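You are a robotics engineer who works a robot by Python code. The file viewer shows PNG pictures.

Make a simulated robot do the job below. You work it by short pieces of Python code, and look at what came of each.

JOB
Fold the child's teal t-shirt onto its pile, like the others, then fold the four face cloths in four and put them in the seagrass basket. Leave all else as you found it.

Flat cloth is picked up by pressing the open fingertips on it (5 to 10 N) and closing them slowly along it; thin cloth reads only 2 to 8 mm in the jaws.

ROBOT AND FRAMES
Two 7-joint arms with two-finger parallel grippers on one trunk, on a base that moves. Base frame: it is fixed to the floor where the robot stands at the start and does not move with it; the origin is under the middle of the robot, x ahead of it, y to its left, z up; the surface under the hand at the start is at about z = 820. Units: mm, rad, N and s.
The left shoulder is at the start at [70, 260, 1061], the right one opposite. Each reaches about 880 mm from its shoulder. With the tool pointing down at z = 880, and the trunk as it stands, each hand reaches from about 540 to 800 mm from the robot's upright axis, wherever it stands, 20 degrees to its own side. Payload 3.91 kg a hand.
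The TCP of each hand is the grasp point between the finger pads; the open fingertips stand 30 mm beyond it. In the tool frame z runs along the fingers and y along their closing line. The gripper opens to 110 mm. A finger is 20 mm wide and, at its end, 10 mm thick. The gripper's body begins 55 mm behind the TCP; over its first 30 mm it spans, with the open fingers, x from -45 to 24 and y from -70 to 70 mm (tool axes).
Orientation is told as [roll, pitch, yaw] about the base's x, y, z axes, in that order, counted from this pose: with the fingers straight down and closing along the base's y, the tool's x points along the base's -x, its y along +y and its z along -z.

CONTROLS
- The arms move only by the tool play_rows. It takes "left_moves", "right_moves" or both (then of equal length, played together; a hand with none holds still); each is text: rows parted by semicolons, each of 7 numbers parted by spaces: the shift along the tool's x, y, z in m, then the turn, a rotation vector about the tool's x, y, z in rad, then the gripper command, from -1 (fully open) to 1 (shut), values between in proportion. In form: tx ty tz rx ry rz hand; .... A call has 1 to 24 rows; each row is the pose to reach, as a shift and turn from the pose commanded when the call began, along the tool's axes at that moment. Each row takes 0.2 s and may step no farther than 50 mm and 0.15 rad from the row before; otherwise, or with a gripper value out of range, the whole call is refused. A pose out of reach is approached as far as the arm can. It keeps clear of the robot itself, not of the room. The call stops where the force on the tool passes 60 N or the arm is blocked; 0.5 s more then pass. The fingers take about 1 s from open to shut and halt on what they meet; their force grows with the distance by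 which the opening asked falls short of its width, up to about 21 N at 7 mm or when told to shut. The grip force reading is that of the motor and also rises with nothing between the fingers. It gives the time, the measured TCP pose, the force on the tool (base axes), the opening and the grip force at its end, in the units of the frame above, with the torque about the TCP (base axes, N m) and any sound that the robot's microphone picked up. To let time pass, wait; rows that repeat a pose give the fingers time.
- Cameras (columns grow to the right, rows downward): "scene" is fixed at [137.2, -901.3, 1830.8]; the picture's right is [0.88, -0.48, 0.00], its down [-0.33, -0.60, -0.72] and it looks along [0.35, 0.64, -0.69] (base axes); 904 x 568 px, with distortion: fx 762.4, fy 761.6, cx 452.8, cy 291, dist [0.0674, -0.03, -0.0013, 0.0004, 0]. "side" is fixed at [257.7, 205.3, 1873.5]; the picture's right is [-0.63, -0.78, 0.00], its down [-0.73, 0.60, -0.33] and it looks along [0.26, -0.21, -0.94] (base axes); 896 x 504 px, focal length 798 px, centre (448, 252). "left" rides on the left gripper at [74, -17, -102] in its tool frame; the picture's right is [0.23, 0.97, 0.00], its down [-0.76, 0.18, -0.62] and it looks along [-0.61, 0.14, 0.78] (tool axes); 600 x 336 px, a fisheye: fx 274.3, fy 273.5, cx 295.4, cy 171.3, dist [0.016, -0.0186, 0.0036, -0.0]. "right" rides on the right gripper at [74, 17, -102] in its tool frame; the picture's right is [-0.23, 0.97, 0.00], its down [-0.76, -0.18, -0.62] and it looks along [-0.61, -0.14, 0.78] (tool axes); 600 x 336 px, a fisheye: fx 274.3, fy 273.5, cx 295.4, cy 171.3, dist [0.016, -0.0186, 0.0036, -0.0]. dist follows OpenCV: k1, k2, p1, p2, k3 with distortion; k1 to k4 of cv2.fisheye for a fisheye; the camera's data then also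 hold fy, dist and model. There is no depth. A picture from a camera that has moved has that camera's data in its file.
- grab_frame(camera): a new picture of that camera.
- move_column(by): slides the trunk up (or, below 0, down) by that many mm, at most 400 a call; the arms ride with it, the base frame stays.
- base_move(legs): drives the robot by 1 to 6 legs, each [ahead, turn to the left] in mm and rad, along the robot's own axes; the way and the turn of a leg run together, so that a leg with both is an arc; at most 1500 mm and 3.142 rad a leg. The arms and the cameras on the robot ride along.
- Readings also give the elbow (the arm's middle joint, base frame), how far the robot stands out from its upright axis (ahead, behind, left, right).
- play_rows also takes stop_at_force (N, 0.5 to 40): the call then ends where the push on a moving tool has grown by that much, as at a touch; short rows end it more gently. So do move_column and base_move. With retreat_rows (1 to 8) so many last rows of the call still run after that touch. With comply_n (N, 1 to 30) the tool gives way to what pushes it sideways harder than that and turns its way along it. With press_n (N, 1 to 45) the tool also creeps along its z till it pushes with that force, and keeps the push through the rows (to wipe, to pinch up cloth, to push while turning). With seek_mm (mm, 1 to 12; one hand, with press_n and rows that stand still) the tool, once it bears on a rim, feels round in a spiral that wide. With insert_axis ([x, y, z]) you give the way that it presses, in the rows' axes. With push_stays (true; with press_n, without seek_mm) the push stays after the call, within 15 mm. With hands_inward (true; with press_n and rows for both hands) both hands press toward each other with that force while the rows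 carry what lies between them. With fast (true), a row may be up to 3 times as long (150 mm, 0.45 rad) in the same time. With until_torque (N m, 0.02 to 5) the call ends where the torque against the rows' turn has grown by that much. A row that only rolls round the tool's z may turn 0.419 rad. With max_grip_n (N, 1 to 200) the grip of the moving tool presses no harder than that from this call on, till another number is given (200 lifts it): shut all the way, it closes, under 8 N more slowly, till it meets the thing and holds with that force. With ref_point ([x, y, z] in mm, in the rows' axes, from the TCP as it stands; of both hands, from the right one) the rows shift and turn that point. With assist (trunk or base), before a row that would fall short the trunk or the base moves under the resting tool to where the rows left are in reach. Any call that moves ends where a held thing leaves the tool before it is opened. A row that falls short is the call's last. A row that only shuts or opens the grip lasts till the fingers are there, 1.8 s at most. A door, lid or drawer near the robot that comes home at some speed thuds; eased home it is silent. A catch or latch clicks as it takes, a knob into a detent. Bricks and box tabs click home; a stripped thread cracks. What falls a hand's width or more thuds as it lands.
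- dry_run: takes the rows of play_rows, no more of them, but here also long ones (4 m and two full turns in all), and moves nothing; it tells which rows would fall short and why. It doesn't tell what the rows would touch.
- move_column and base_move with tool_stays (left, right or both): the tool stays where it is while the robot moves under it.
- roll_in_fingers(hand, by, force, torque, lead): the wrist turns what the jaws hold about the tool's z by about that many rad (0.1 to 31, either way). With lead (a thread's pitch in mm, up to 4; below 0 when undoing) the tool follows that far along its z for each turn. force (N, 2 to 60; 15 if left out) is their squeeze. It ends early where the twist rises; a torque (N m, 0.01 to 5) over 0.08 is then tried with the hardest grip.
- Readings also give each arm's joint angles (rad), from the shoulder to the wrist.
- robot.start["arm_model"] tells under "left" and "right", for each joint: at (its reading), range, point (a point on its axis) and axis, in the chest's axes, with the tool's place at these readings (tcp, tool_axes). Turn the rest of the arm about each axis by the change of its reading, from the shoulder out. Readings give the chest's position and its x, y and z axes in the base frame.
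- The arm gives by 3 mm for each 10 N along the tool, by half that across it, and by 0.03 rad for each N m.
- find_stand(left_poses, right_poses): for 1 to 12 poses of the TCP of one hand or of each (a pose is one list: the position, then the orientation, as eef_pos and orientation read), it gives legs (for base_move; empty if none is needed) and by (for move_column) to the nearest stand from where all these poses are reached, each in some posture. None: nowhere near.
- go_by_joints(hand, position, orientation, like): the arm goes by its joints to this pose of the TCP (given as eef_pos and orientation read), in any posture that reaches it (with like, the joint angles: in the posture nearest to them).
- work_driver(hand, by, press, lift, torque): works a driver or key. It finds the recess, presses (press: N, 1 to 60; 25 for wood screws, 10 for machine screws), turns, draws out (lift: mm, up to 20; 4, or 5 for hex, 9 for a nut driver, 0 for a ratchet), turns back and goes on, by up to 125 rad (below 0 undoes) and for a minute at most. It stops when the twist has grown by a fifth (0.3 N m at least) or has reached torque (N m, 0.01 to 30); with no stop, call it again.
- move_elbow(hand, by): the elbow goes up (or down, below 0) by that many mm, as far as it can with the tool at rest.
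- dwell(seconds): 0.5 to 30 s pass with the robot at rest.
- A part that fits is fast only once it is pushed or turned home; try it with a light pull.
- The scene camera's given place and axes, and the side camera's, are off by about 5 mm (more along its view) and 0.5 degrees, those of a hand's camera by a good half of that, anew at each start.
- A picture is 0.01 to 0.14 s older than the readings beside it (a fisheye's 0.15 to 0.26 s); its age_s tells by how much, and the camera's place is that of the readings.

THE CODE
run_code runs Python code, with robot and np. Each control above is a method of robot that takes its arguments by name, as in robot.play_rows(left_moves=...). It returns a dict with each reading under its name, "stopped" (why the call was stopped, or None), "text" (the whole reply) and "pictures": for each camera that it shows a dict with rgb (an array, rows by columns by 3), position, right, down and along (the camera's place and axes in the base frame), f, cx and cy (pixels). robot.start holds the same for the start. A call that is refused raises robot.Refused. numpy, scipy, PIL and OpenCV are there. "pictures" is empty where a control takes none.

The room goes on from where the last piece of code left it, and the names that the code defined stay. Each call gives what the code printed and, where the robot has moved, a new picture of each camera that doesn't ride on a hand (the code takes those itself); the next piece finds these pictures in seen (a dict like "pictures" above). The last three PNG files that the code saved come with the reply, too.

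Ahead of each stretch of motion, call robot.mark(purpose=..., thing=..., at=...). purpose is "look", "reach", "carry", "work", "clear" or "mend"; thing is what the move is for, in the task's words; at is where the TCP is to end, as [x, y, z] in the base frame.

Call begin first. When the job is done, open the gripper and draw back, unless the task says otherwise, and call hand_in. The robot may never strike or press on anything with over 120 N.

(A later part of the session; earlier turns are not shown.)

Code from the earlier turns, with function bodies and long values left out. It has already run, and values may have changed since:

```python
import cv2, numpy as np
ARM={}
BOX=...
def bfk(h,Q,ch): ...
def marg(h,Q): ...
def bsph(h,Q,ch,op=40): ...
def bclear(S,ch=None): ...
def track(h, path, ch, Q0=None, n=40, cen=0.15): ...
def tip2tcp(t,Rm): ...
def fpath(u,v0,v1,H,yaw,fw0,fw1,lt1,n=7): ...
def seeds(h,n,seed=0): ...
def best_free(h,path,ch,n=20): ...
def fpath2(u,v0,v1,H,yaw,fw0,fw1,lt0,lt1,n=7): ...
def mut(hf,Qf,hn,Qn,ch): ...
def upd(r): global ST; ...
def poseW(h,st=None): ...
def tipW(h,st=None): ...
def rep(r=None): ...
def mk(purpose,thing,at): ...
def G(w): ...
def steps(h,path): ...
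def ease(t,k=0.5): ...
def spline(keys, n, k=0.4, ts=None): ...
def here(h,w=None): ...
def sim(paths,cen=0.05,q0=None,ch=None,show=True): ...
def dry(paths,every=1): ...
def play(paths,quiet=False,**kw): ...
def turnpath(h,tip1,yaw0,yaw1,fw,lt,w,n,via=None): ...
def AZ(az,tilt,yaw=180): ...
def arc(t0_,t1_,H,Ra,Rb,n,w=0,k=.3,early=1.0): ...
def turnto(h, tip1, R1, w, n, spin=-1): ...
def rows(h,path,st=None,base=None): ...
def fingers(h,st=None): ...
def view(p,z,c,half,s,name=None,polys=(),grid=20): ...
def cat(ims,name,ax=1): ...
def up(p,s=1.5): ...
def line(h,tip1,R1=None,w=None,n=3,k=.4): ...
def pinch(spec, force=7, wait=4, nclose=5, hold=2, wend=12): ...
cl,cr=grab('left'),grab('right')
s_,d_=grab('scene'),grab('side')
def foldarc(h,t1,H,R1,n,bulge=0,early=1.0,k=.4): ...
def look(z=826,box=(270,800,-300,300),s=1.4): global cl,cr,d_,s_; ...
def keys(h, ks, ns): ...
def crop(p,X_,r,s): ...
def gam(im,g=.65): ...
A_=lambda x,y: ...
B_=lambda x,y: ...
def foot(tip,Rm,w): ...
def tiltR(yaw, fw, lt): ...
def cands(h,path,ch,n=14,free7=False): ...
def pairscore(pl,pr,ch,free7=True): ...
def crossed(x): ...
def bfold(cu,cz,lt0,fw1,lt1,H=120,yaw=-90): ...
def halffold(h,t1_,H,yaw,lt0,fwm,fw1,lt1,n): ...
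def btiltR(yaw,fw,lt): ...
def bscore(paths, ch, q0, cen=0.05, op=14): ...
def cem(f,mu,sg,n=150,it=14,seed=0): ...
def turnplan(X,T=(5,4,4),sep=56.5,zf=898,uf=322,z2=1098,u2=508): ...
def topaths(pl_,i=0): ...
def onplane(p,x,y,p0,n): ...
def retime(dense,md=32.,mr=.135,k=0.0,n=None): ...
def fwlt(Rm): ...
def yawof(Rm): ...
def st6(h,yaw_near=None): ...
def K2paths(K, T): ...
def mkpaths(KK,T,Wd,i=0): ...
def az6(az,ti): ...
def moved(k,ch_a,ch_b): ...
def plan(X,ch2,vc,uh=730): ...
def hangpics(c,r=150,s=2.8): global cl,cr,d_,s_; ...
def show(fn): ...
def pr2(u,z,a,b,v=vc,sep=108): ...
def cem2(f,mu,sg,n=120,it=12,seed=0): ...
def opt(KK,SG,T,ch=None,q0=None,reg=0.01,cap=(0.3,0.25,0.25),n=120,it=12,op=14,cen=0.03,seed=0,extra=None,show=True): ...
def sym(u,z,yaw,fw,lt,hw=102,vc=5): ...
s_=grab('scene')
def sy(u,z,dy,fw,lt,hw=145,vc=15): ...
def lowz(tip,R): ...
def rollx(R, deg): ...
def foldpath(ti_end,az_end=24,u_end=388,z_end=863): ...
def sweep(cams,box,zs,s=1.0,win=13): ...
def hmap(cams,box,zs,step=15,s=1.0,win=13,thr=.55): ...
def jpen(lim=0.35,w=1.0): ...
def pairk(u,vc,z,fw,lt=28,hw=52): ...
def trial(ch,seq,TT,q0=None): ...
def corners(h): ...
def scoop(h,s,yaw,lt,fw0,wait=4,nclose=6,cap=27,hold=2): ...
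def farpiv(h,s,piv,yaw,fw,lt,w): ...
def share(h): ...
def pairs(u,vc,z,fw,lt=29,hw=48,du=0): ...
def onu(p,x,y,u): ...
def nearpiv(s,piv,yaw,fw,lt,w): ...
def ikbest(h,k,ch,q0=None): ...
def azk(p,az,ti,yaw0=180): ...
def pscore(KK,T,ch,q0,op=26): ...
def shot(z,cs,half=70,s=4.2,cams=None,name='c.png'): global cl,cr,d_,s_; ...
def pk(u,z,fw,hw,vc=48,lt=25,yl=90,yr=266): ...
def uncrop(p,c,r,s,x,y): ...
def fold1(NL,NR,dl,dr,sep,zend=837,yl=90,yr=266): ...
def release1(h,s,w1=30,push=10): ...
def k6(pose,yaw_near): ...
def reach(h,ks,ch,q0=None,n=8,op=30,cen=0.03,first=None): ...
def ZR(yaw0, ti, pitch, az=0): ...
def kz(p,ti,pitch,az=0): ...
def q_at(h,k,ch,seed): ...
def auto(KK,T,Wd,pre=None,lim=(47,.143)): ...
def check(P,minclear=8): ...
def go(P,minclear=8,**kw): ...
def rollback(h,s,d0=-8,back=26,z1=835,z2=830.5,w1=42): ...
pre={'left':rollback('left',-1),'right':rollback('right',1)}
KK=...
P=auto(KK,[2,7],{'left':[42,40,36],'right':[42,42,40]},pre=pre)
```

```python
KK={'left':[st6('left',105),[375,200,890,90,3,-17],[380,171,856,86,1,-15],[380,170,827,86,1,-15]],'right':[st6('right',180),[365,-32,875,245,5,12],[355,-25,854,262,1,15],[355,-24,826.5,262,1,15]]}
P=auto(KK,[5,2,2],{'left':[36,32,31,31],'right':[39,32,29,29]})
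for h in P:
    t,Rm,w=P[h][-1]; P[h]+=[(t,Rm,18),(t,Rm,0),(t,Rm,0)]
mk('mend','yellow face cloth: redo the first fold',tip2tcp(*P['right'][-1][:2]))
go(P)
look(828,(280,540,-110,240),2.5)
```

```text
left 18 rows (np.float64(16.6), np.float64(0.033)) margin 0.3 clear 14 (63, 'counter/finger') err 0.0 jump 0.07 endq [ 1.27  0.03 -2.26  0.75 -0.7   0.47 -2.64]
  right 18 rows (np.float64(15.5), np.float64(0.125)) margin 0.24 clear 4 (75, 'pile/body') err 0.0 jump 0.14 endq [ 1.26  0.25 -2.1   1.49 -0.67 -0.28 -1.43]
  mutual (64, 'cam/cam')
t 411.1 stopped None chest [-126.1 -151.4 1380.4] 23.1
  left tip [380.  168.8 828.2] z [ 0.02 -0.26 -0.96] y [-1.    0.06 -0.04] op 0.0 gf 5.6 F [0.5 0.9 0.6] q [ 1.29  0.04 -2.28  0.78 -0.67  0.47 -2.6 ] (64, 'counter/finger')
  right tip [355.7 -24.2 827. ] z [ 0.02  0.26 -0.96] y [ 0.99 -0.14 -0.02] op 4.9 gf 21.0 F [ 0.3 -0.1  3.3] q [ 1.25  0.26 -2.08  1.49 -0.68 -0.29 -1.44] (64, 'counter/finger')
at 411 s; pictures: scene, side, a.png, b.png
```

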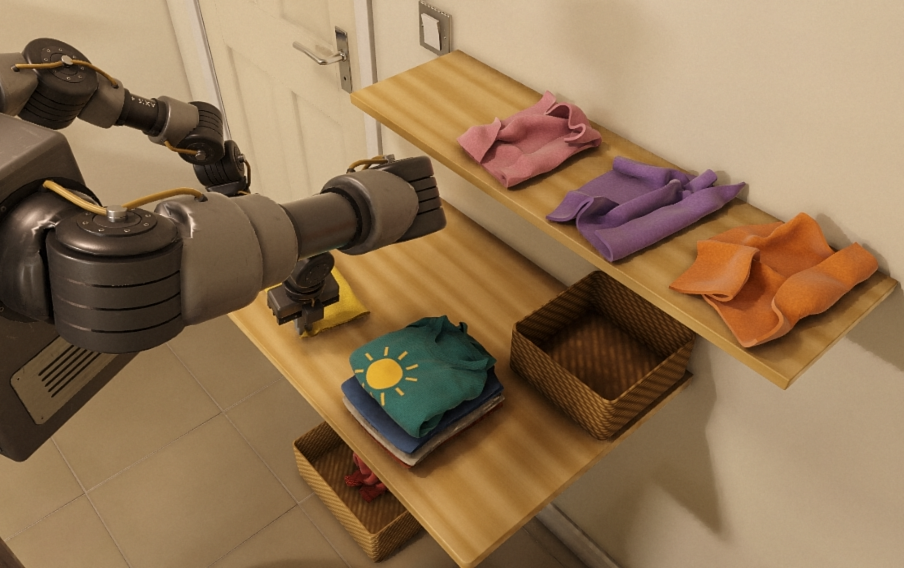

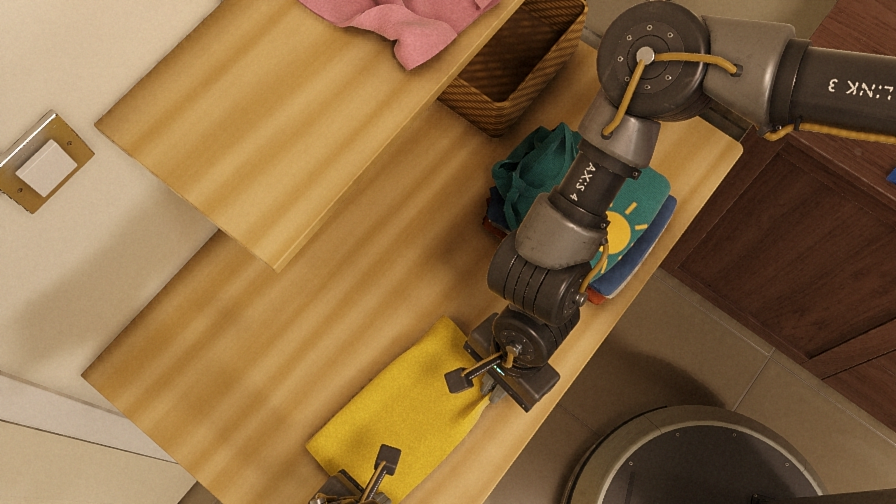

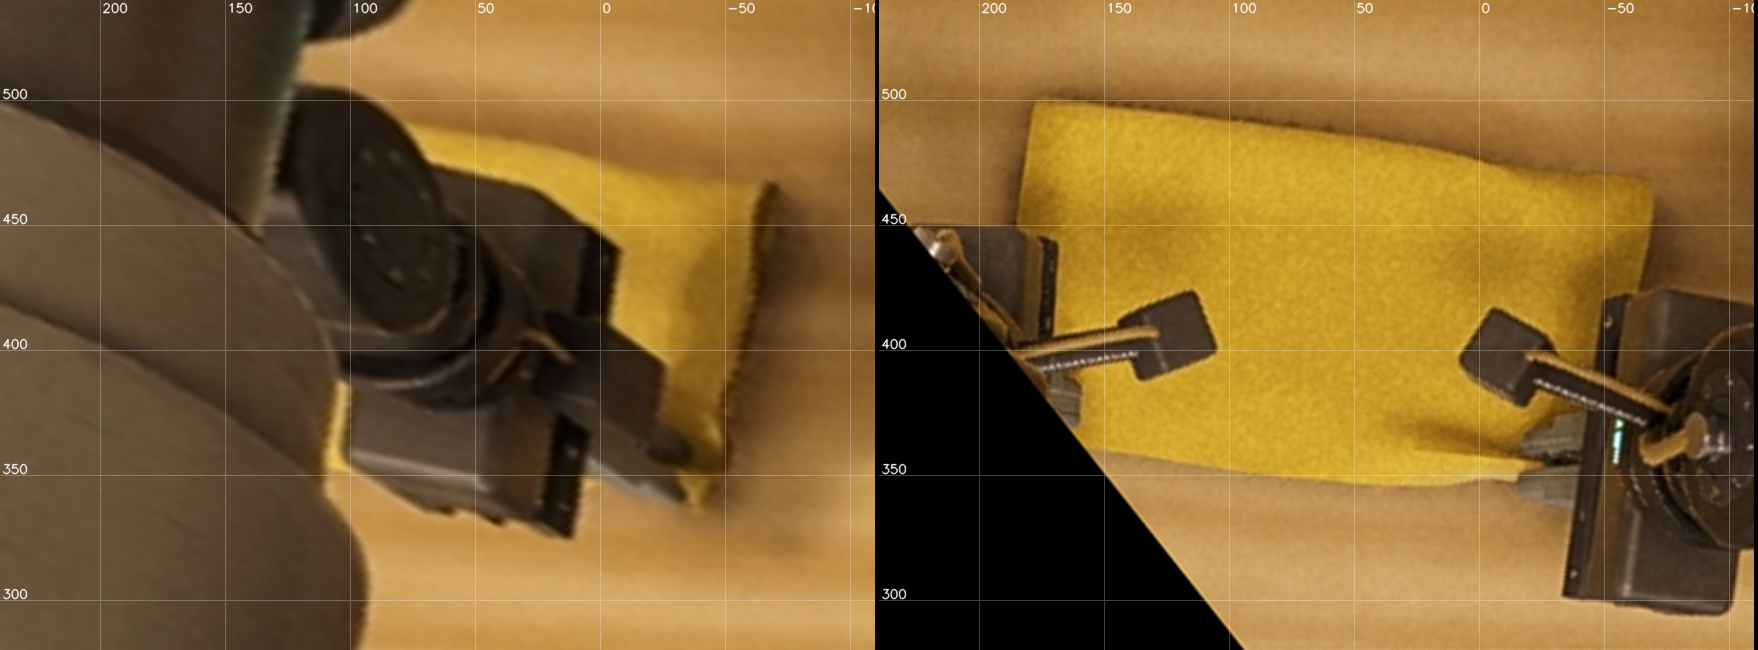

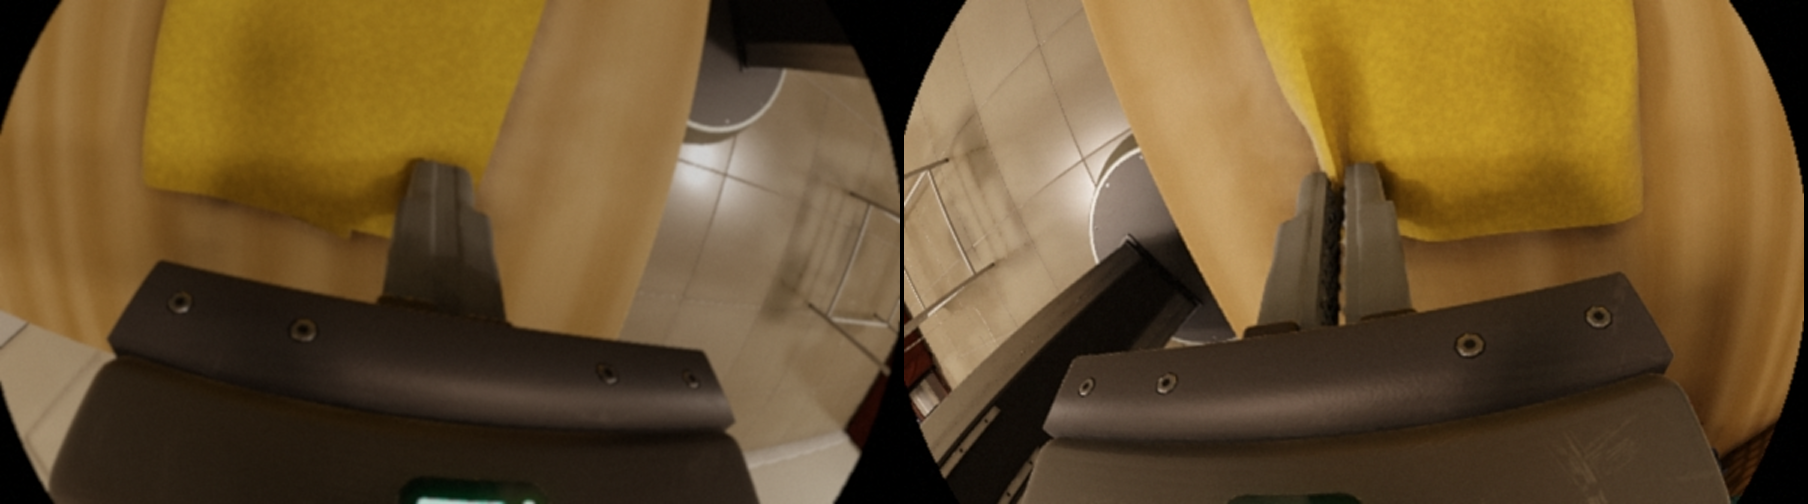

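```python
rep()
```

```text
t 411.1 stopped None chest [-126.1 -151.4 1380.4] 23.1
  left tip [380.  168.8 828.2] z [ 0.02 -0.26 -0.96] y [-1.    0.06 -0.04] op 0.0 gf 5.6 F [0.5 0.9 0.6] q [ 1.29  0.04 -2.28  0.78 -0.67  0.47 -2.6 ] (64, 'counter/finger')
  right tip [355.7 -24.2 827. ] z [ 0.02  0.26 -0.96] y [ 0.99 -0.14 -0.02] op 4.9 gf 21.0 F [ 0.3 -0.1  3.3] q [ 1.25  0.26 -2.08  1.49 -0.68 -0.29 -1.44] (64, 'counter/finger')
at 411 s; pictures: none, as the robot has not moved
```

```python
look(826,(270,600,-150,260),2.2)
```

```text
at 411 s; pictures: a.png, b.png
```

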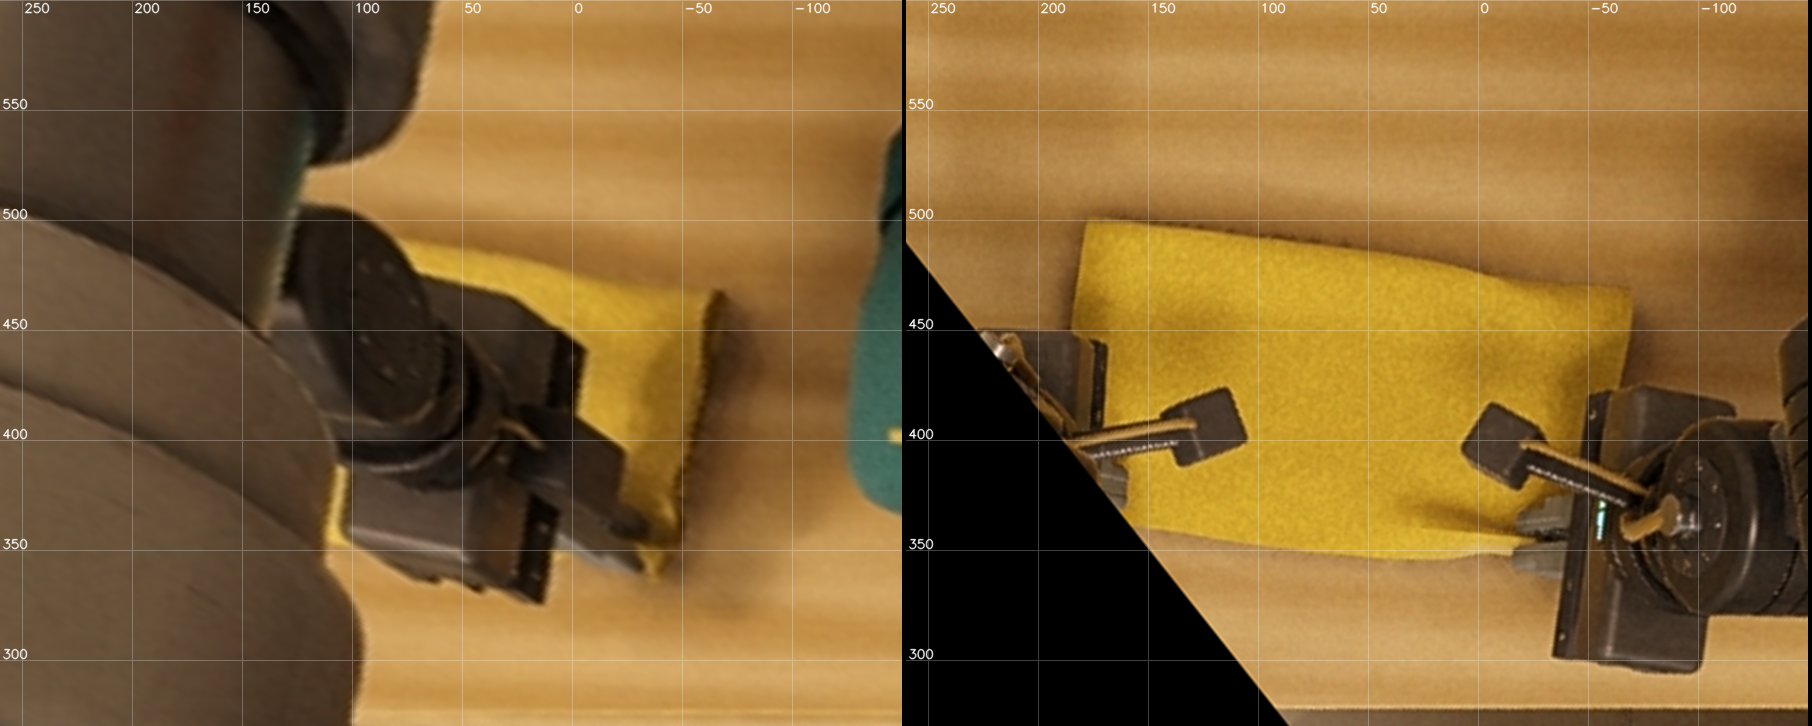

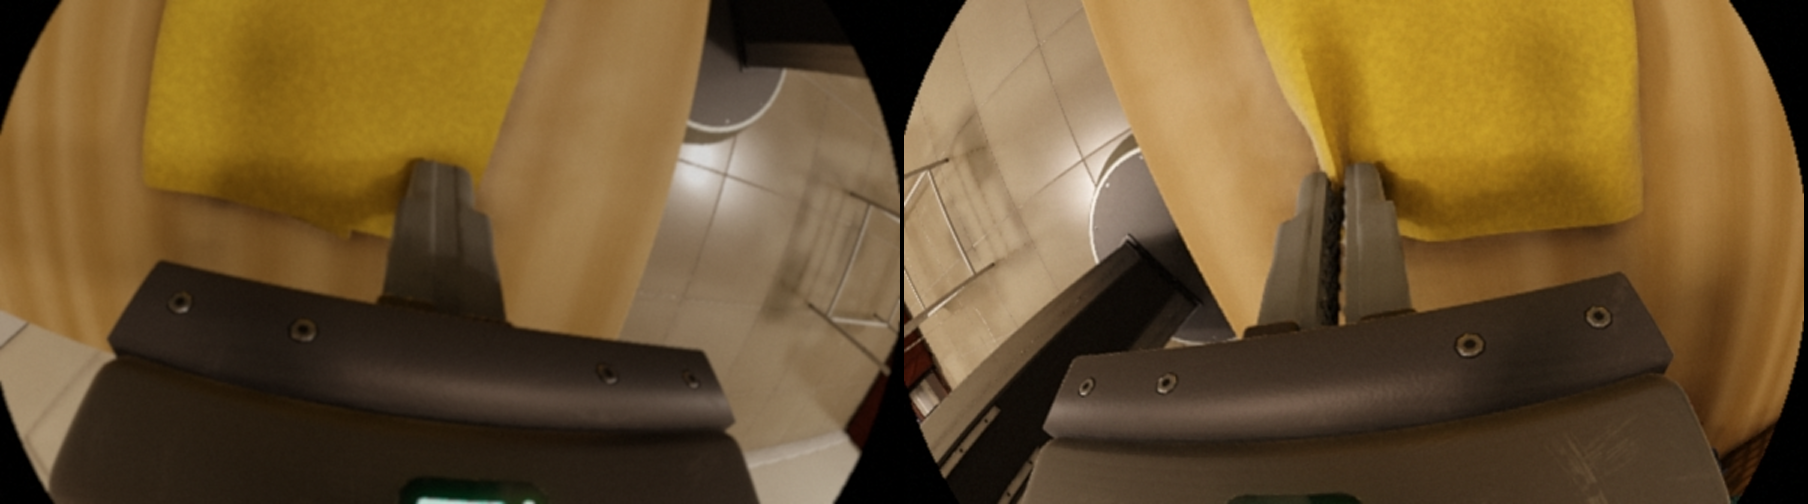

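```python
shot(825,[('left',(400,150)),('right',(380,0))],half=80,s=5)
```

```text
at 411 s; pictures: c.png, b.png
```

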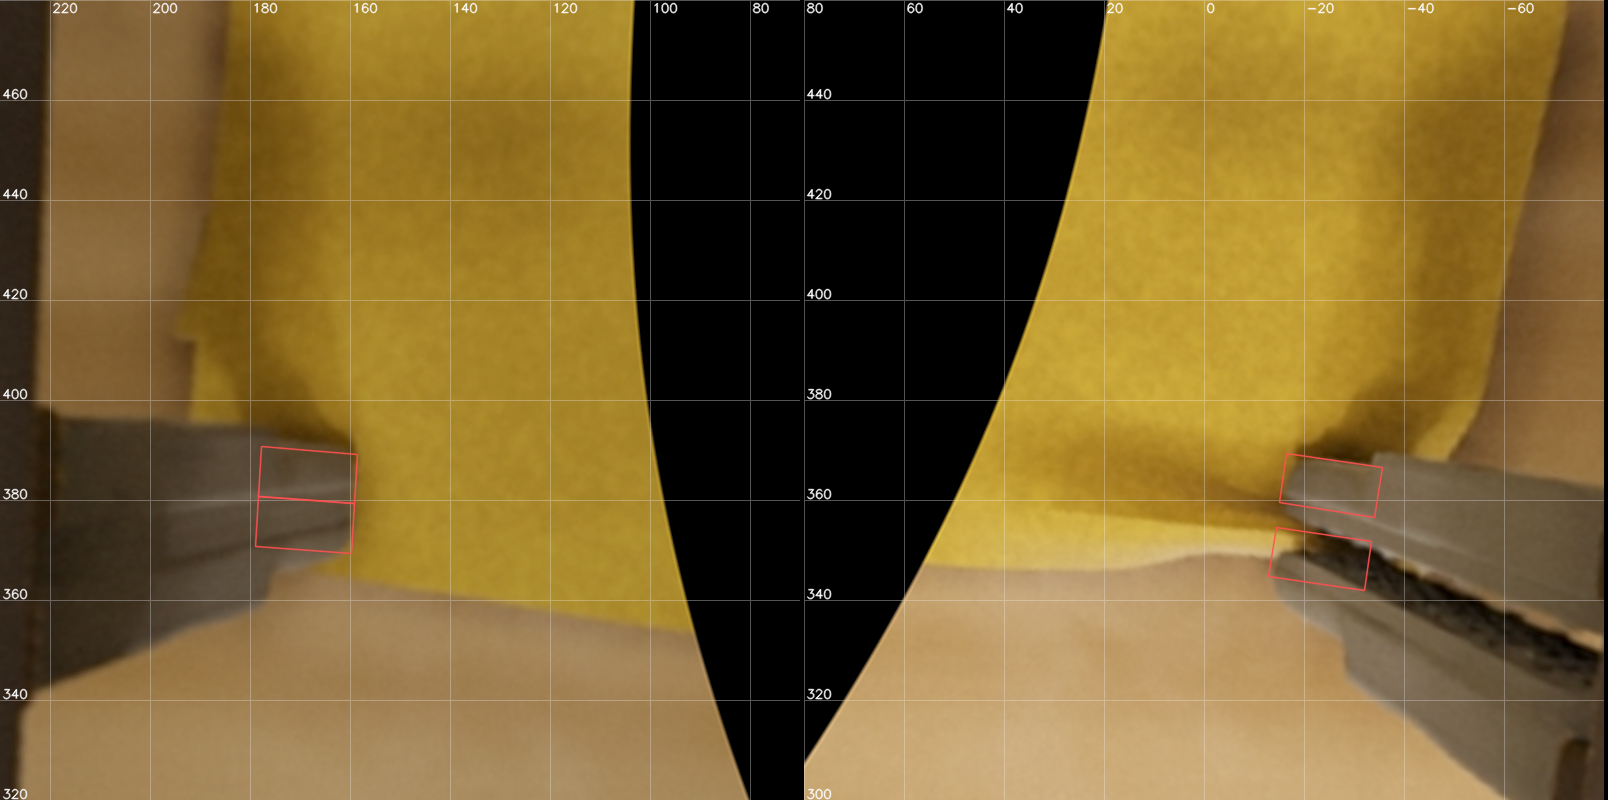

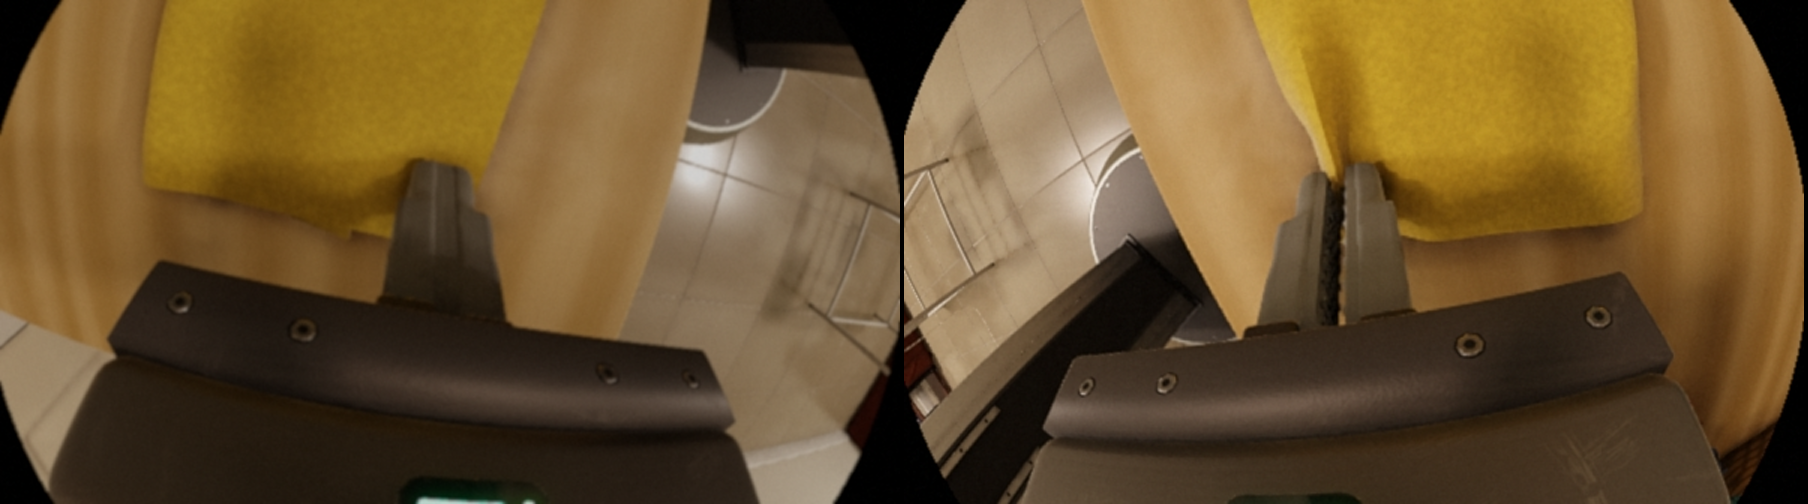

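```python
Rm=tiltR(85,0.6,-15); print(Rm[:,1].round(3))
mk('mend','yellow face cloth: corner that the left hand missed',[391,169,832])
t=tipW('left')
P={'left':[(t+np.array([2,0,7]),Rm,0),(t+np.array([7,0,11]),Rm,20),(np.array([391,169,838.]),Rm,34),(np.array([391,169,834.]),Rm,34)]}
go(P)
shot(825,[('left',(400,160))],half=70,s=5)
```

```text
[-1.    0.08 -0.03]
  left 4 rows (np.float64(7.4), np.float64(0.019)) margin 0.26 clear 3 (70, 'counter/finger') err 0.0 jump 0.05 endq [ 1.28 -0.01 -2.31  0.68 -0.69  0.54 -2.64]
  mutual (63, 'cam/cam')
t 412.4 stopped None chest [-126.  -151.3 1380.4] 23.1
  left tip [390.6 168.7 833.4] z [ 0.01 -0.26 -0.97] y [-1.    0.09 -0.03] op 34.1 gf 0.1 F [0.7 1.  0.2] q [ 1.29 -0.01 -2.32  0.69 -0.68  0.55 -2.62] (70, 'counter/finger')
  right tip [355.7 -24.2 827. ] z [ 0.02  0.26 -0.96] y [ 0.99 -0.14 -0.02] op 4.9 gf 20.8 F [ 0.5 -0.2  3.2] q [ 1.25  0.26 -2.08  1.49 -0.68 -0.29 -1.44] (64, 'counter/finger')
at 412 s; pictures: scene, side, c.png, b.png
```

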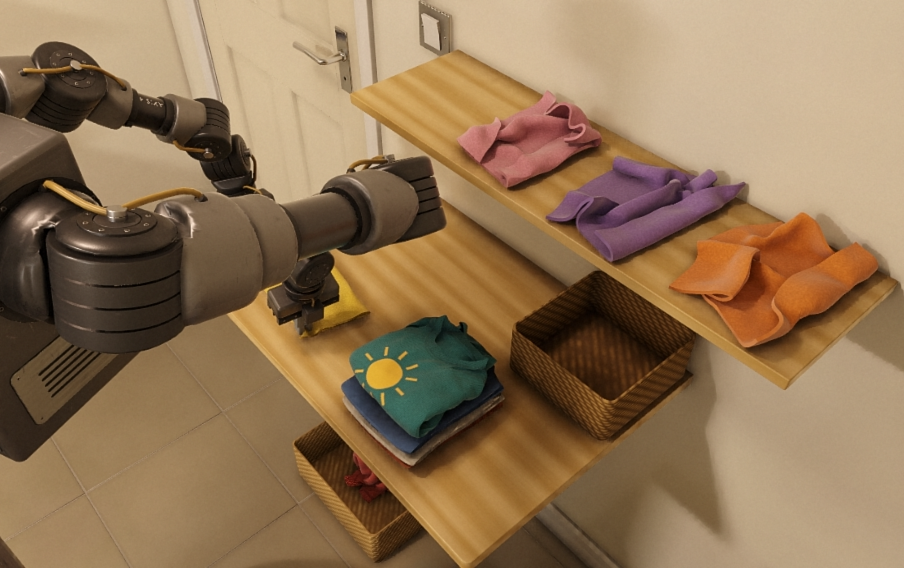

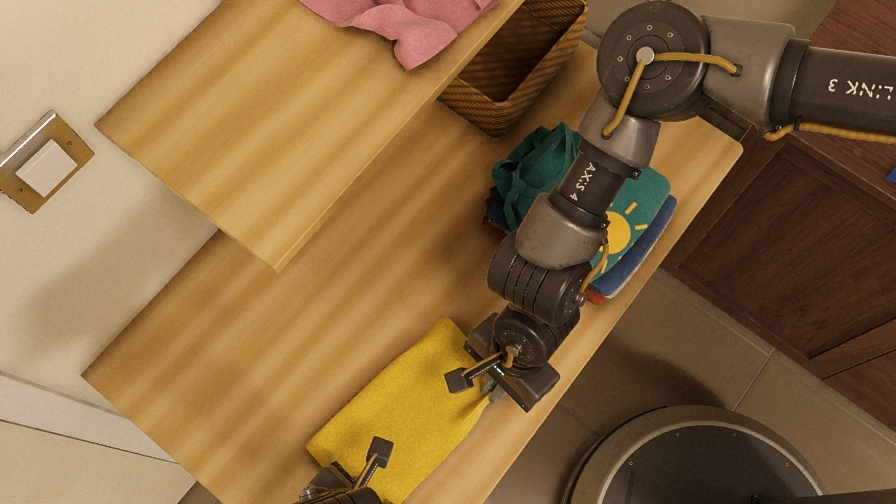

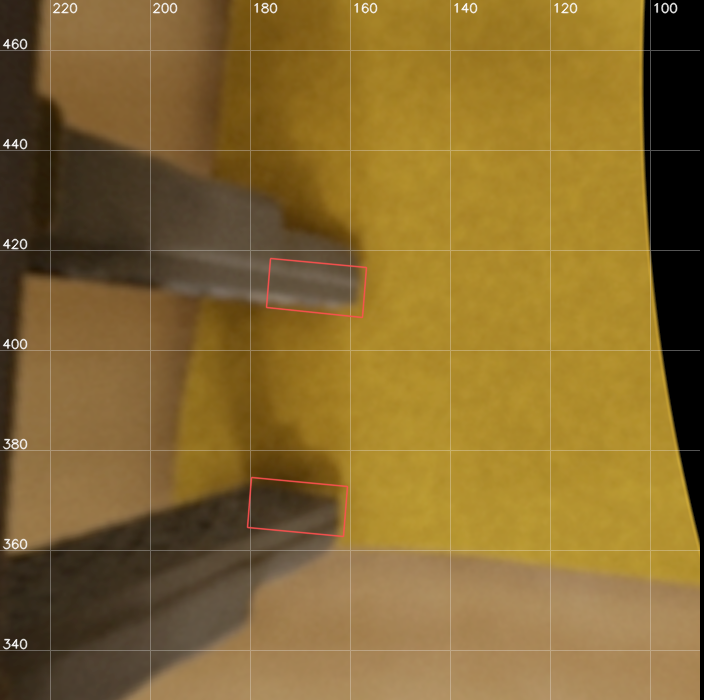

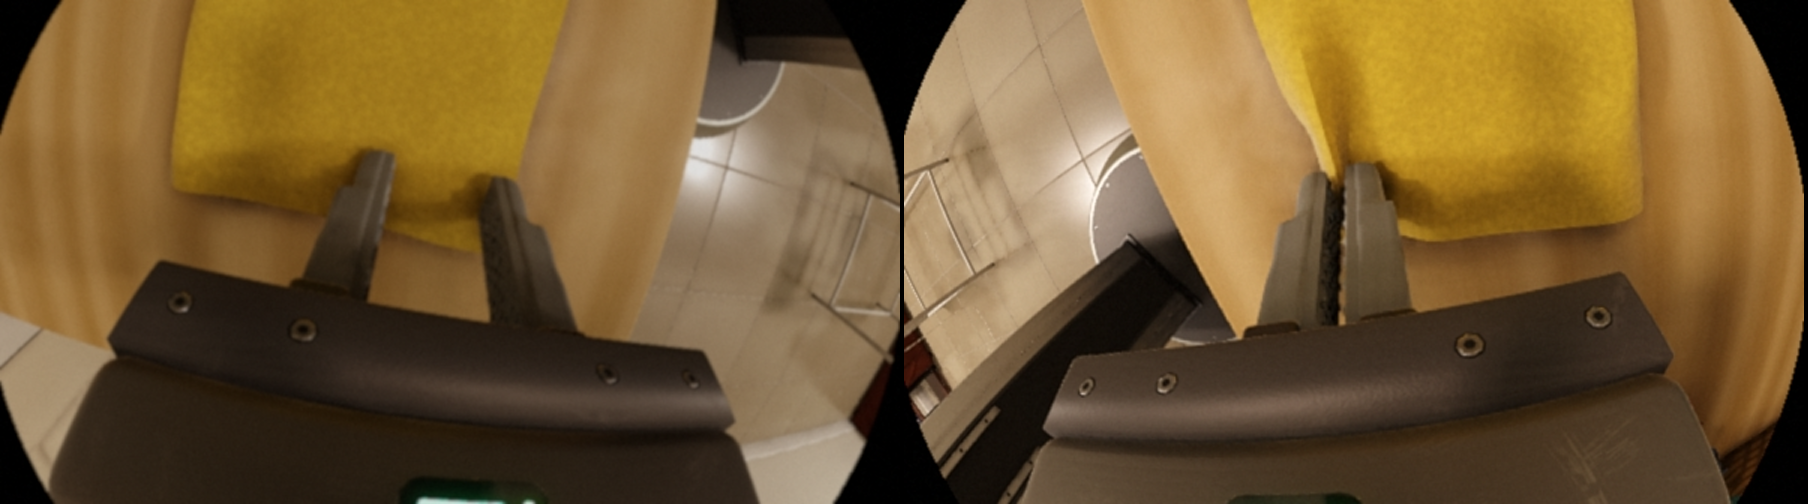

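```python
mk('mend','yellow face cloth: pinch the top corner',[402,168,827])
p=scoop('left',-1,85,-15,0.4,wait=3,nclose=5,cap=12,hold=2)
p=[(t+np.array([-3,1,0.]),Rm,w) for t,Rm,w in p]
for t,Rm,w in p: print(t.round(1),Rm[2,1].round(3),w)
r=play({'left':p},press_n=7)
shot(825,[('left',(400,160)),('right',(380,0))],half=70,s=5)
```

```text
[387.6 169.7 833.5] -0.03 34.1
[387.6 169.7 833.5] -0.029 34.1
[387.6 169.7 833.5] -0.029 34.1
[389.8 169.5 833.3] -0.033 29.68
[392.  169.3 833.1] -0.037 25.26
[394.2 169.1 832.9] -0.042 20.840000000000003
[396.4 168.9 832.8] -0.049 16.42
[398.6 168.7 832.6] -0.059 12.0
[401.6 168.5 832.8] -0.059 0
[401.6 168.5 832.8] -0.059 0
[401.6 168.5 832.8] -0.059 0
t 414.9 stopped None chest [-127.  -151.8 1380.5] 23.1
  left tip [402.1 166.7 827. ] z [ 0.03 -0.26 -0.97] y [-1.    0.08 -0.06] op 4.5 gf 21.4 F [-0.7  1.   7.6] q [ 1.25 -0.05 -2.35  0.58 -0.64  0.59 -2.62] (63, 'counter/finger')
  right tip [355.4 -24.4 827.1] z [ 0.02  0.26 -0.96] y [ 0.99 -0.14 -0.02] op 4.9 gf 21.3 F [1.  0.5 2.4] q [ 1.25  0.26 -2.08  1.49 -0.68 -0.29 -1.44] (63, 'counter/finger')
at 415 s; pictures: scene, side, c.png, b.png
```

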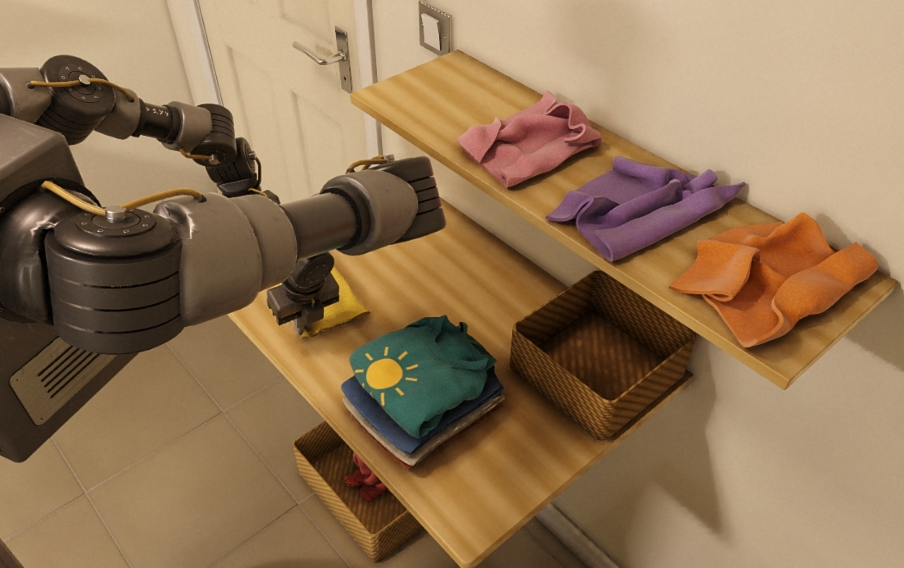

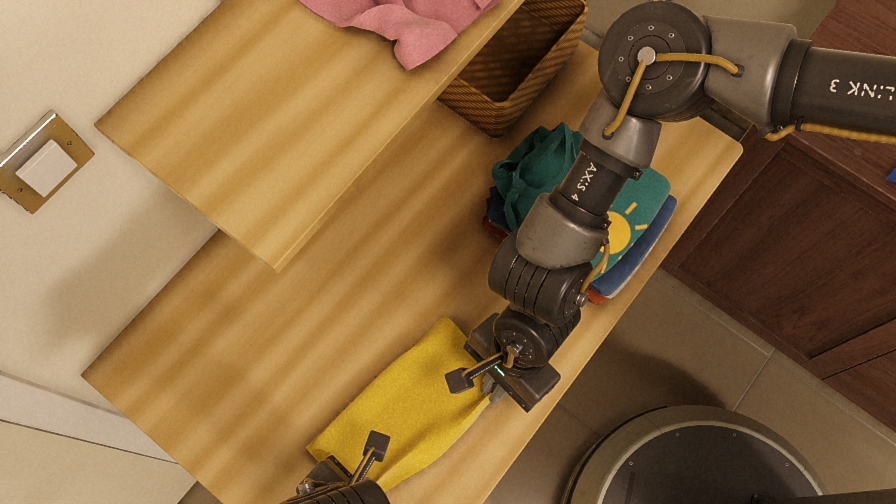

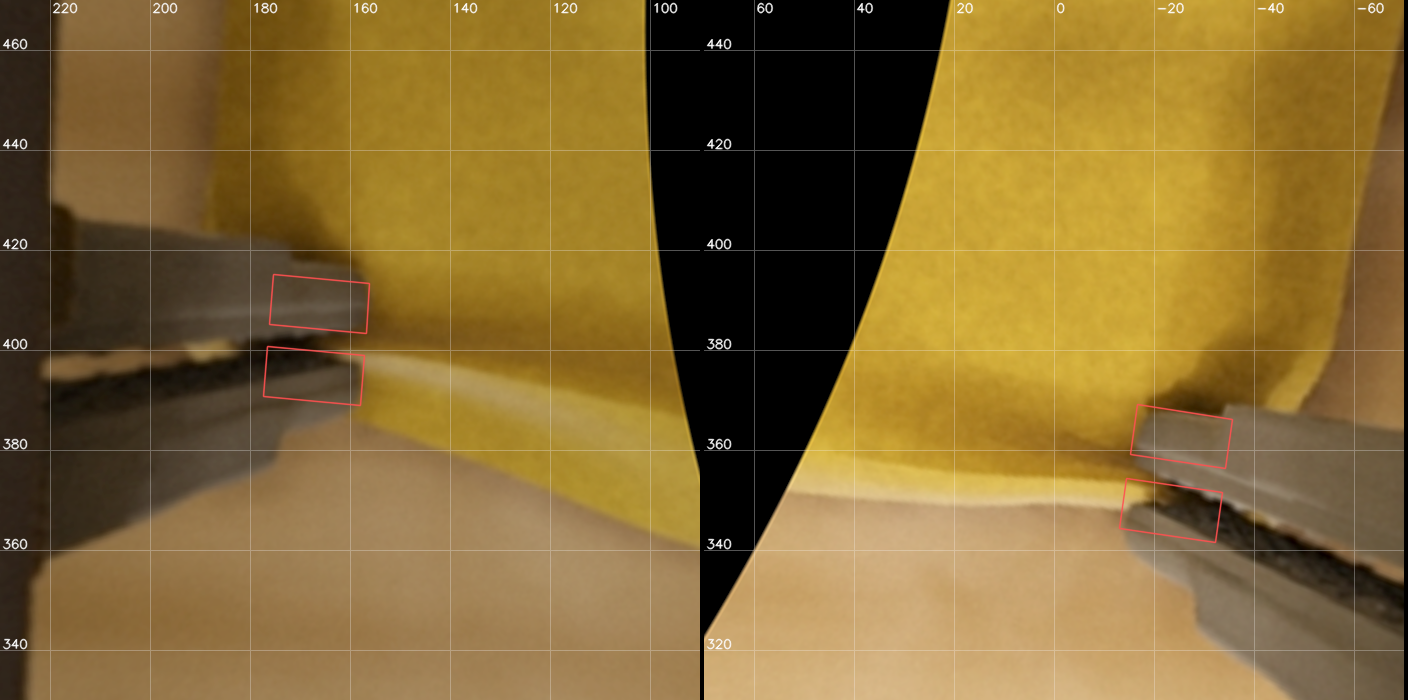

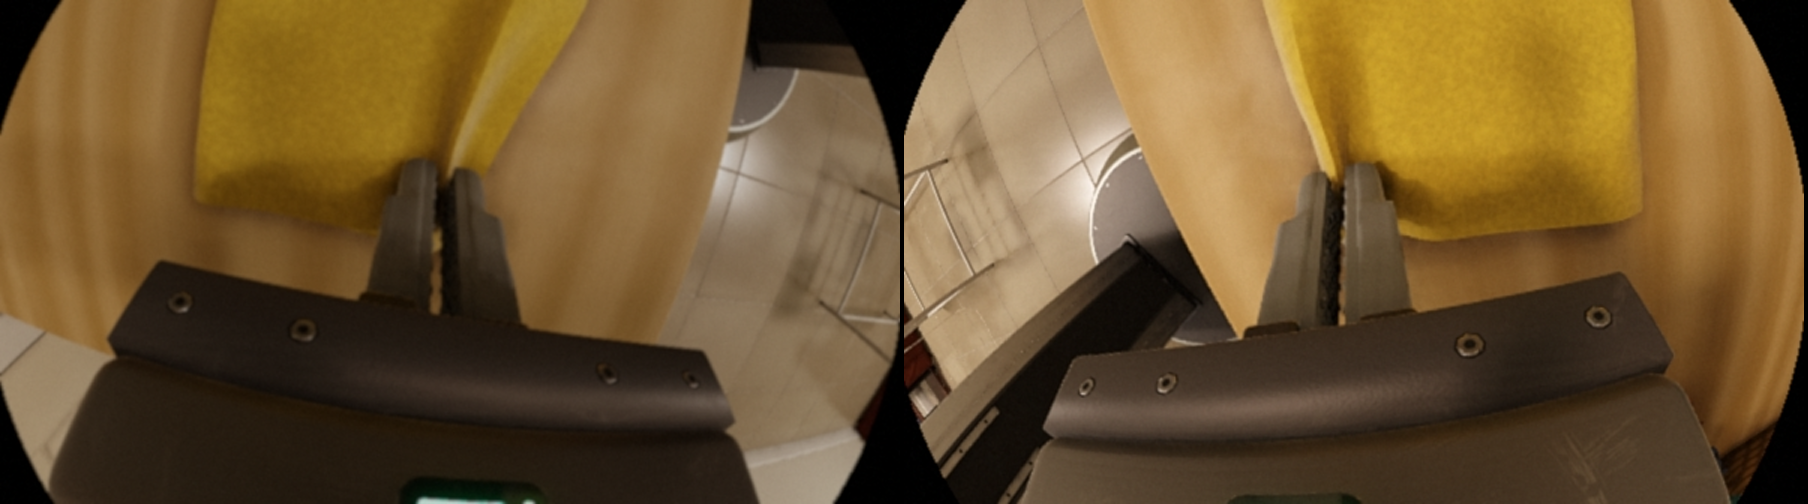

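```python
L0,R0=st6('left',90),st6('right',266); print(L0.round(),R0.round())
def pr(u,z,fw,hw=97,vc=62,lt=18,du=0,yl=90,yr=268): return [u+du,vc+hw,z,yl,fw,-lt],[u-du,vc-hw,z,yr,fw,lt]
ks=[pr(430,925,10,du=16,vc=68,hw=96),pr(478,1010,25,du=5,vc=64),pr(498,1048,33),pr(465,1012,28),pr(372,925,10),pr(415,895,4),pr(452,840,-5)]
KK={'left':[L0]+[k[0] for k in ks],'right':[R0]+[k[1] for k in ks]}
SG=[[0]*6]+[[0,0,0,6,7,6]]*7
T=[4,4,3,3,5,3,3]
K1,Q1=opt(KK,SG,T,n=100,it=10)
```

```text
[402. 167. 827.  85.   2. -15.] [355. -24. 827. 262.   1.  15.]
Traceback (most recent call last):
  File "code208", line 7, in <module>
    K1,Q1=opt(KK,SG,T,n=100,it=10)
          ~~~^^^^^^^^^^^^^^^^^^^^^
  File "code74", line 11, in opt
    hs=list(KK); K0={h:np.array(KK[h],float) for h in hs}; S_={h:np.broadcast_to(np.array(SG[h],float),K0[h].shape).copy() for h in hs}
                                                                                          ~~^^^
TypeError: list indices must be integers or slices, not str
at 415 s; pictures: none, as the robot has not moved
```

```python
K1,Q1=opt(KK,{h:SG for h in KK},T,n=100,it=10)
P=auto(K1,T,[0]*8); check(P)
print(BOX)
```

```text
Traceback (most recent call last):
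  File "code74", line 4, in cem2
    X=mu+sg*rs.randn(n,len(mu)); X[0]=mu; X[1]=best[1]; F=f(X); j=np.argsort(-F)[:max(8,n//8)]
                                                          ~^^^
  File "code74", line 22, in f
    k=build(X); s,Q=bscore(K2paths(k,T),ch,q0,cen,op)
                           ~~~~~~~^^^^^
  File "code57", line 15, in K2paths
    out[h]=(Z[...,:3],btiltR(Z[...,3].ravel(),Z[...,4].ravel(),Z[...,5].ravel()).reshape(len(k),-1,3,3))
                      ~~~~~~^^^^^^^^^^^^^^^^^^^^^^^^^^^^^^^^^^^^^^^^^^^^^^^^^^^^
  File "code47", line 5, in btiltR
    return brod(ax/np.maximum(n,1e-9),np.arccos(-d[...,2]))@brod(np.tile([0,0,1.],(len(fw),1)),np.radians(yaw))@R0
           ~~~~~~~~~~~~~~~~~~~~~~~~~~~~~~~~~~~~~~~~~~~~~~~~~~~~~~~~~~~~~~~~~~~~~~~~~~~~~~~~~~~~~~~~~~~~~~~~~~~~^~~
ValueError: matmul: Input operand 1 has a mismatch in its core dimension 0, with gufunc signature (n?,k),(k,m?)->(n?,m?) (size 6 is different from 3)
at 415 s; pictures: none, as the robot has not moved
```

```python
import types,dis
used={}
def names(co):
    s={i.argval for i in dis.get_instructions(co) if i.opname=='LOAD_GLOBAL'}
    for c in co.co_consts:
        if isinstance(c,types.CodeType): s|=names(c)
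    return s
G=dict(globals())
for n,f in G.items():
    if isinstance(f,types.FunctionType) and f.__globals__ is globals():
        for a in names(f.__code__):
            if a in G and not isinstance(G[a],(types.FunctionType,types.ModuleType)): used.setdefault(a,[]).append(n)
print({a:v[:3] for a,v in used.items()})
print([n for n,f in G.items() if isinstance(f,types.FunctionType)])
```

```text
{'R0': ['ori2R', 'R2ori', 'TR'], 'Rot': ['ori2R', 'R2ori', 'corr'], 'cams': ['addk'], 'known': ['addk'], 'RW': ['toW', 'toB', 'poseW'], 'CC': ['camW'], 'robot': ['grab', 'mk', 'dry'], 'ARM': ['fk', 'ik', 'sols'], 'BOX': ['clear', 'bclear'], 'TAG': ['clear', 'mutual'], 'ZC': ['fpath', 'fpath2', 'bfold'], 'ST': ['poseW', 'rep', 'here'], 'Slerp': ['spline', 'arc'], 'PchipInterpolator': ['spline', 'turnpath', 'turnplan'], 'cr': ['look', 'hangpics', 'f_'], 'cl': ['look', 'hangpics', 'f_'], 's_': ['look', 'A_', 'hangpics'], 'd_': ['look', 'B_', 'hangpics'], 'ch': ['turnplan', 'plan'], 'KRl': ['plan'], 'KLl': ['plan'], 'BC': ['lowz'], 'Q0_': ['jpen'], 'T0': ['share']}
['save', 'ray', 'onz', 'proj', 'tri', 'ortho', 'ori2R', 'R2ori', 'tips', 'mark', 'least_squares', 'o2px', 'names', 'zz', 'addk', 'corr', 'toW', 'toB', 'camW', 'grab', 'z4', 'z3', 'rod', 'fk', 'rv', 'jac', 'ik', 'spheres', 'clear', 'mutual', 'chest', 'TR', 'sols', 'overlay', 'brod', 'bfk', 'bik', 'marg', 'bsph', 'bclear', 'seeds', 'track', 'tip2tcp', 'foldpath', 'line', 'fpath', 'best_free', 'fpath2', 'mut', 'upd', 'poseW', 'tipW', 'rep', 'mk', 'G', 'rows', 'steps', 'ease', 'spline', 'here', 'sim', 'dry', 'play', 'turnpath', 'pr', 'AZ', 'arc', 'turnto', 'fingers', 'view', 'cat', 'up', 'pinch', 'foldarc', 'look', 'keys', 'crop', 'gam', 'uncrop', 'A_', 'B_', 'onu', 'pr2', 'foot', 'tiltR', 'cands', 'pairscore', 'crossed', 'bfold',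 'halffold', 'btiltR', 'bscore', 'turnplan', 'cem', 'f', 'topaths', 'onplane', 'retime', 'fwlt', 'yawof', 'st6', 'K2paths', 'plan', 'mkpaths', 'az6', 'moved', 'hangpics', 'f_', 'show', 'fn', 'opt', 'cem2', 'sym', 'sy', 'lowz', 'rollx', 'sweep', 'hmap', 'jpen', 'pairk', 'trial', 'corners', 'scoop', 'farpiv', 'share', 'pairs', 'nearpiv', 'ikbest', 'azk', 'pscore', 'shot', 'pk', 'fold1', 'release1', 'k6', 'reach', 'ZR', 'kz', 'q_at', 'auto', 'check', 'go', 'rollback']
at 415 s; pictures: none, as the robot has not moved
```

```python
R0=np.diag([-1.,1,-1]); del G
print(poseW('left')[1].round(2), st6('left',90).round(1), st6('right',266).round(1))
```

```text
[[-0.09 -1.    0.03]
 [-0.96  0.08 -0.26]
 [ 0.25 -0.06 -0.97]] [402.1 166.7 827.   85.    2.  -14.9] [355.4 -24.4 827.1 261.7   1.2  15.3]
at 415 s; pictures: none, as the robot has not moved
```

```python
def G(w): return float(np.clip(1-2*w/110,-1,1))
def two(u,z,fw,hw=97,vc=62,lt=18,du=0,yl=90,yr=268): return [u+du,vc+hw,z,yl,fw,-lt],[u-du,vc-hw,z,yr,fw,lt]
def both(ks,yl=90,yr=266): return {'left':[st6('left',yl)]+[k[0] for k in ks],'right':[st6('right',yr)]+[k[1] for k in ks]}
ks=[two(430,925,10,du=16,vc=68,hw=96),two(478,1010,25,du=5,vc=64),two(498,1048,33),two(465,1012,28),two(372,925,10),two(415,895,4),two(452,840,-5)]
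KK=both(ks); SG=[[0]*6]+[[0,0,0,6,7,6]]*7
T=[4,4,3,3,5,3,3]
K1,Q1=opt(KK,{h:SG for h in KK},T,n=100,it=10)
P=auto(K1,T,[0]*8); check(P)
print(BOX)
```

```text
score -0.002 [[0.53 0.81 0.98 0.36 0.65]]
left [[402, 167, 827, 85, 2, -15], [446, 164, 925, 89, 11, -18], [483, 161, 1010, 90, 27, -18], [498, 159, 1048, 91, 34, -16], [465, 159, 1012, 87, 29, -19], [372, 159, 925, 89, 11, -17], [415, 159, 895, 91, 7, -18], [452, 159, 840, 90, 10, -16]] endq [ 1.22 -0.11 -2.3   0.41 -0.59  0.59 -2.58]
right [[355, -24, 827, 262, 1, 15], [414, -28, 925, 267, 11, 18], [473, -33, 1010, 268, 26, 16], [498, -35, 1048, 269, 35, 19], [465, -35, 1012, 269, 29, 18], [372, -35, 925, 266, 11, 19], [415, -35, 895, 268, 3, 17], [452, -35, 840, 267, -4, 19]] endq [ 1.28  0.3  -2.06  1.17 -0.63  0.09 -1.75]
  left 25 rows (np.float64(29.0), np.float64(0.076)) margin 0.27 clear 24 (73, 'counter/finger') err 0.0 jump 0.21 endq [ 1.21 -0.11 -2.3   0.41 -0.59  0.59 -2.59]
  right 25 rows (np.float64(29.3), np.float64(0.071)) margin 0.49 clear 24 (36, 'shelf/w5') err 0.0 jump 0.14 endq [ 1.27  0.3  -2.05  1.17 -0.63  0.09 -1.75]
  mutual (65, 'cam/cam')
{'shelf': ((556, -746, 1161), (796, 66, 1181)), 'counter': ((277, -549, 795), (796, 295, 821)), 'wall': ((796, -2000, 0), (900, 2000, 3000)), 'pile': ((300, -392, 821), (528, -188, 925)), 'basketF': ((570, -538, 821), (580, -324, 922)), 'basketL': ((570, -334, 821), (787, -324, 922)), 'basketR': ((570, -538, 821), (787, -528, 922)), 'basketB': ((777, -538, 821), (787, -324, 922)), 'switch': ((780, 85, 1220), (796, 200, 1330))}
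at 415 s; pictures: none, as the robot has not moved
```

```python
ks=[two(425,925,11,du=15,vc=68,hw=96),two(463,1005,24,du=5,vc=64),two(480,1044,30)]
mk('mend','yellow face cloth: lift it to lay the first fold anew',[480,62,1044])
P=auto(both(ks),[5,4,4],[0]*4); go(P)
hangpics((470,62,930),r=150,s=2.8)
```

```text
left 13 rows (np.float64(22.6), np.float64(0.062)) margin 0.27 clear 0 (82, 'counter/finger') err 0.0 jump 0.09 endq [ 1.6   0.3  -1.99  1.35 -0.6   0.01 -2.44]
  right 13 rows (np.float64(24.7), np.float64(0.062)) margin 0.47 clear 12 (63, 'shelf/body') err 0.0 jump 0.05 endq [ 1.67  0.34 -2.04  1.84 -0.99 -0.59 -1.27]
  mutual (69, 'cam/cam')
t 417.9 stopped None chest [-125.8 -151.  1380.7] 23.1
  left tip [ 480.1  159.5 1041.7] z [ 0.48 -0.27 -0.83] y [-0.87 -0.07 -0.48] op 4.3 gf 20.7 F [1.  1.1 0.3] q [ 1.6   0.3  -2.02  1.36 -0.57  0.02 -2.43] (123, 'shelf/cam')
  right tip [ 480.9  -33.7 1042.7] z [ 0.47  0.27 -0.84] y [ 0.88 -0.1   0.46] op 4.0 gf 20.9 F [-0.1 -0.3 -0.2] q [ 1.69  0.33 -2.07  1.84 -0.96 -0.57 -1.27] (60, 'shelf/body')
at 420 s; pictures: scene, side, a.png, b.png
```

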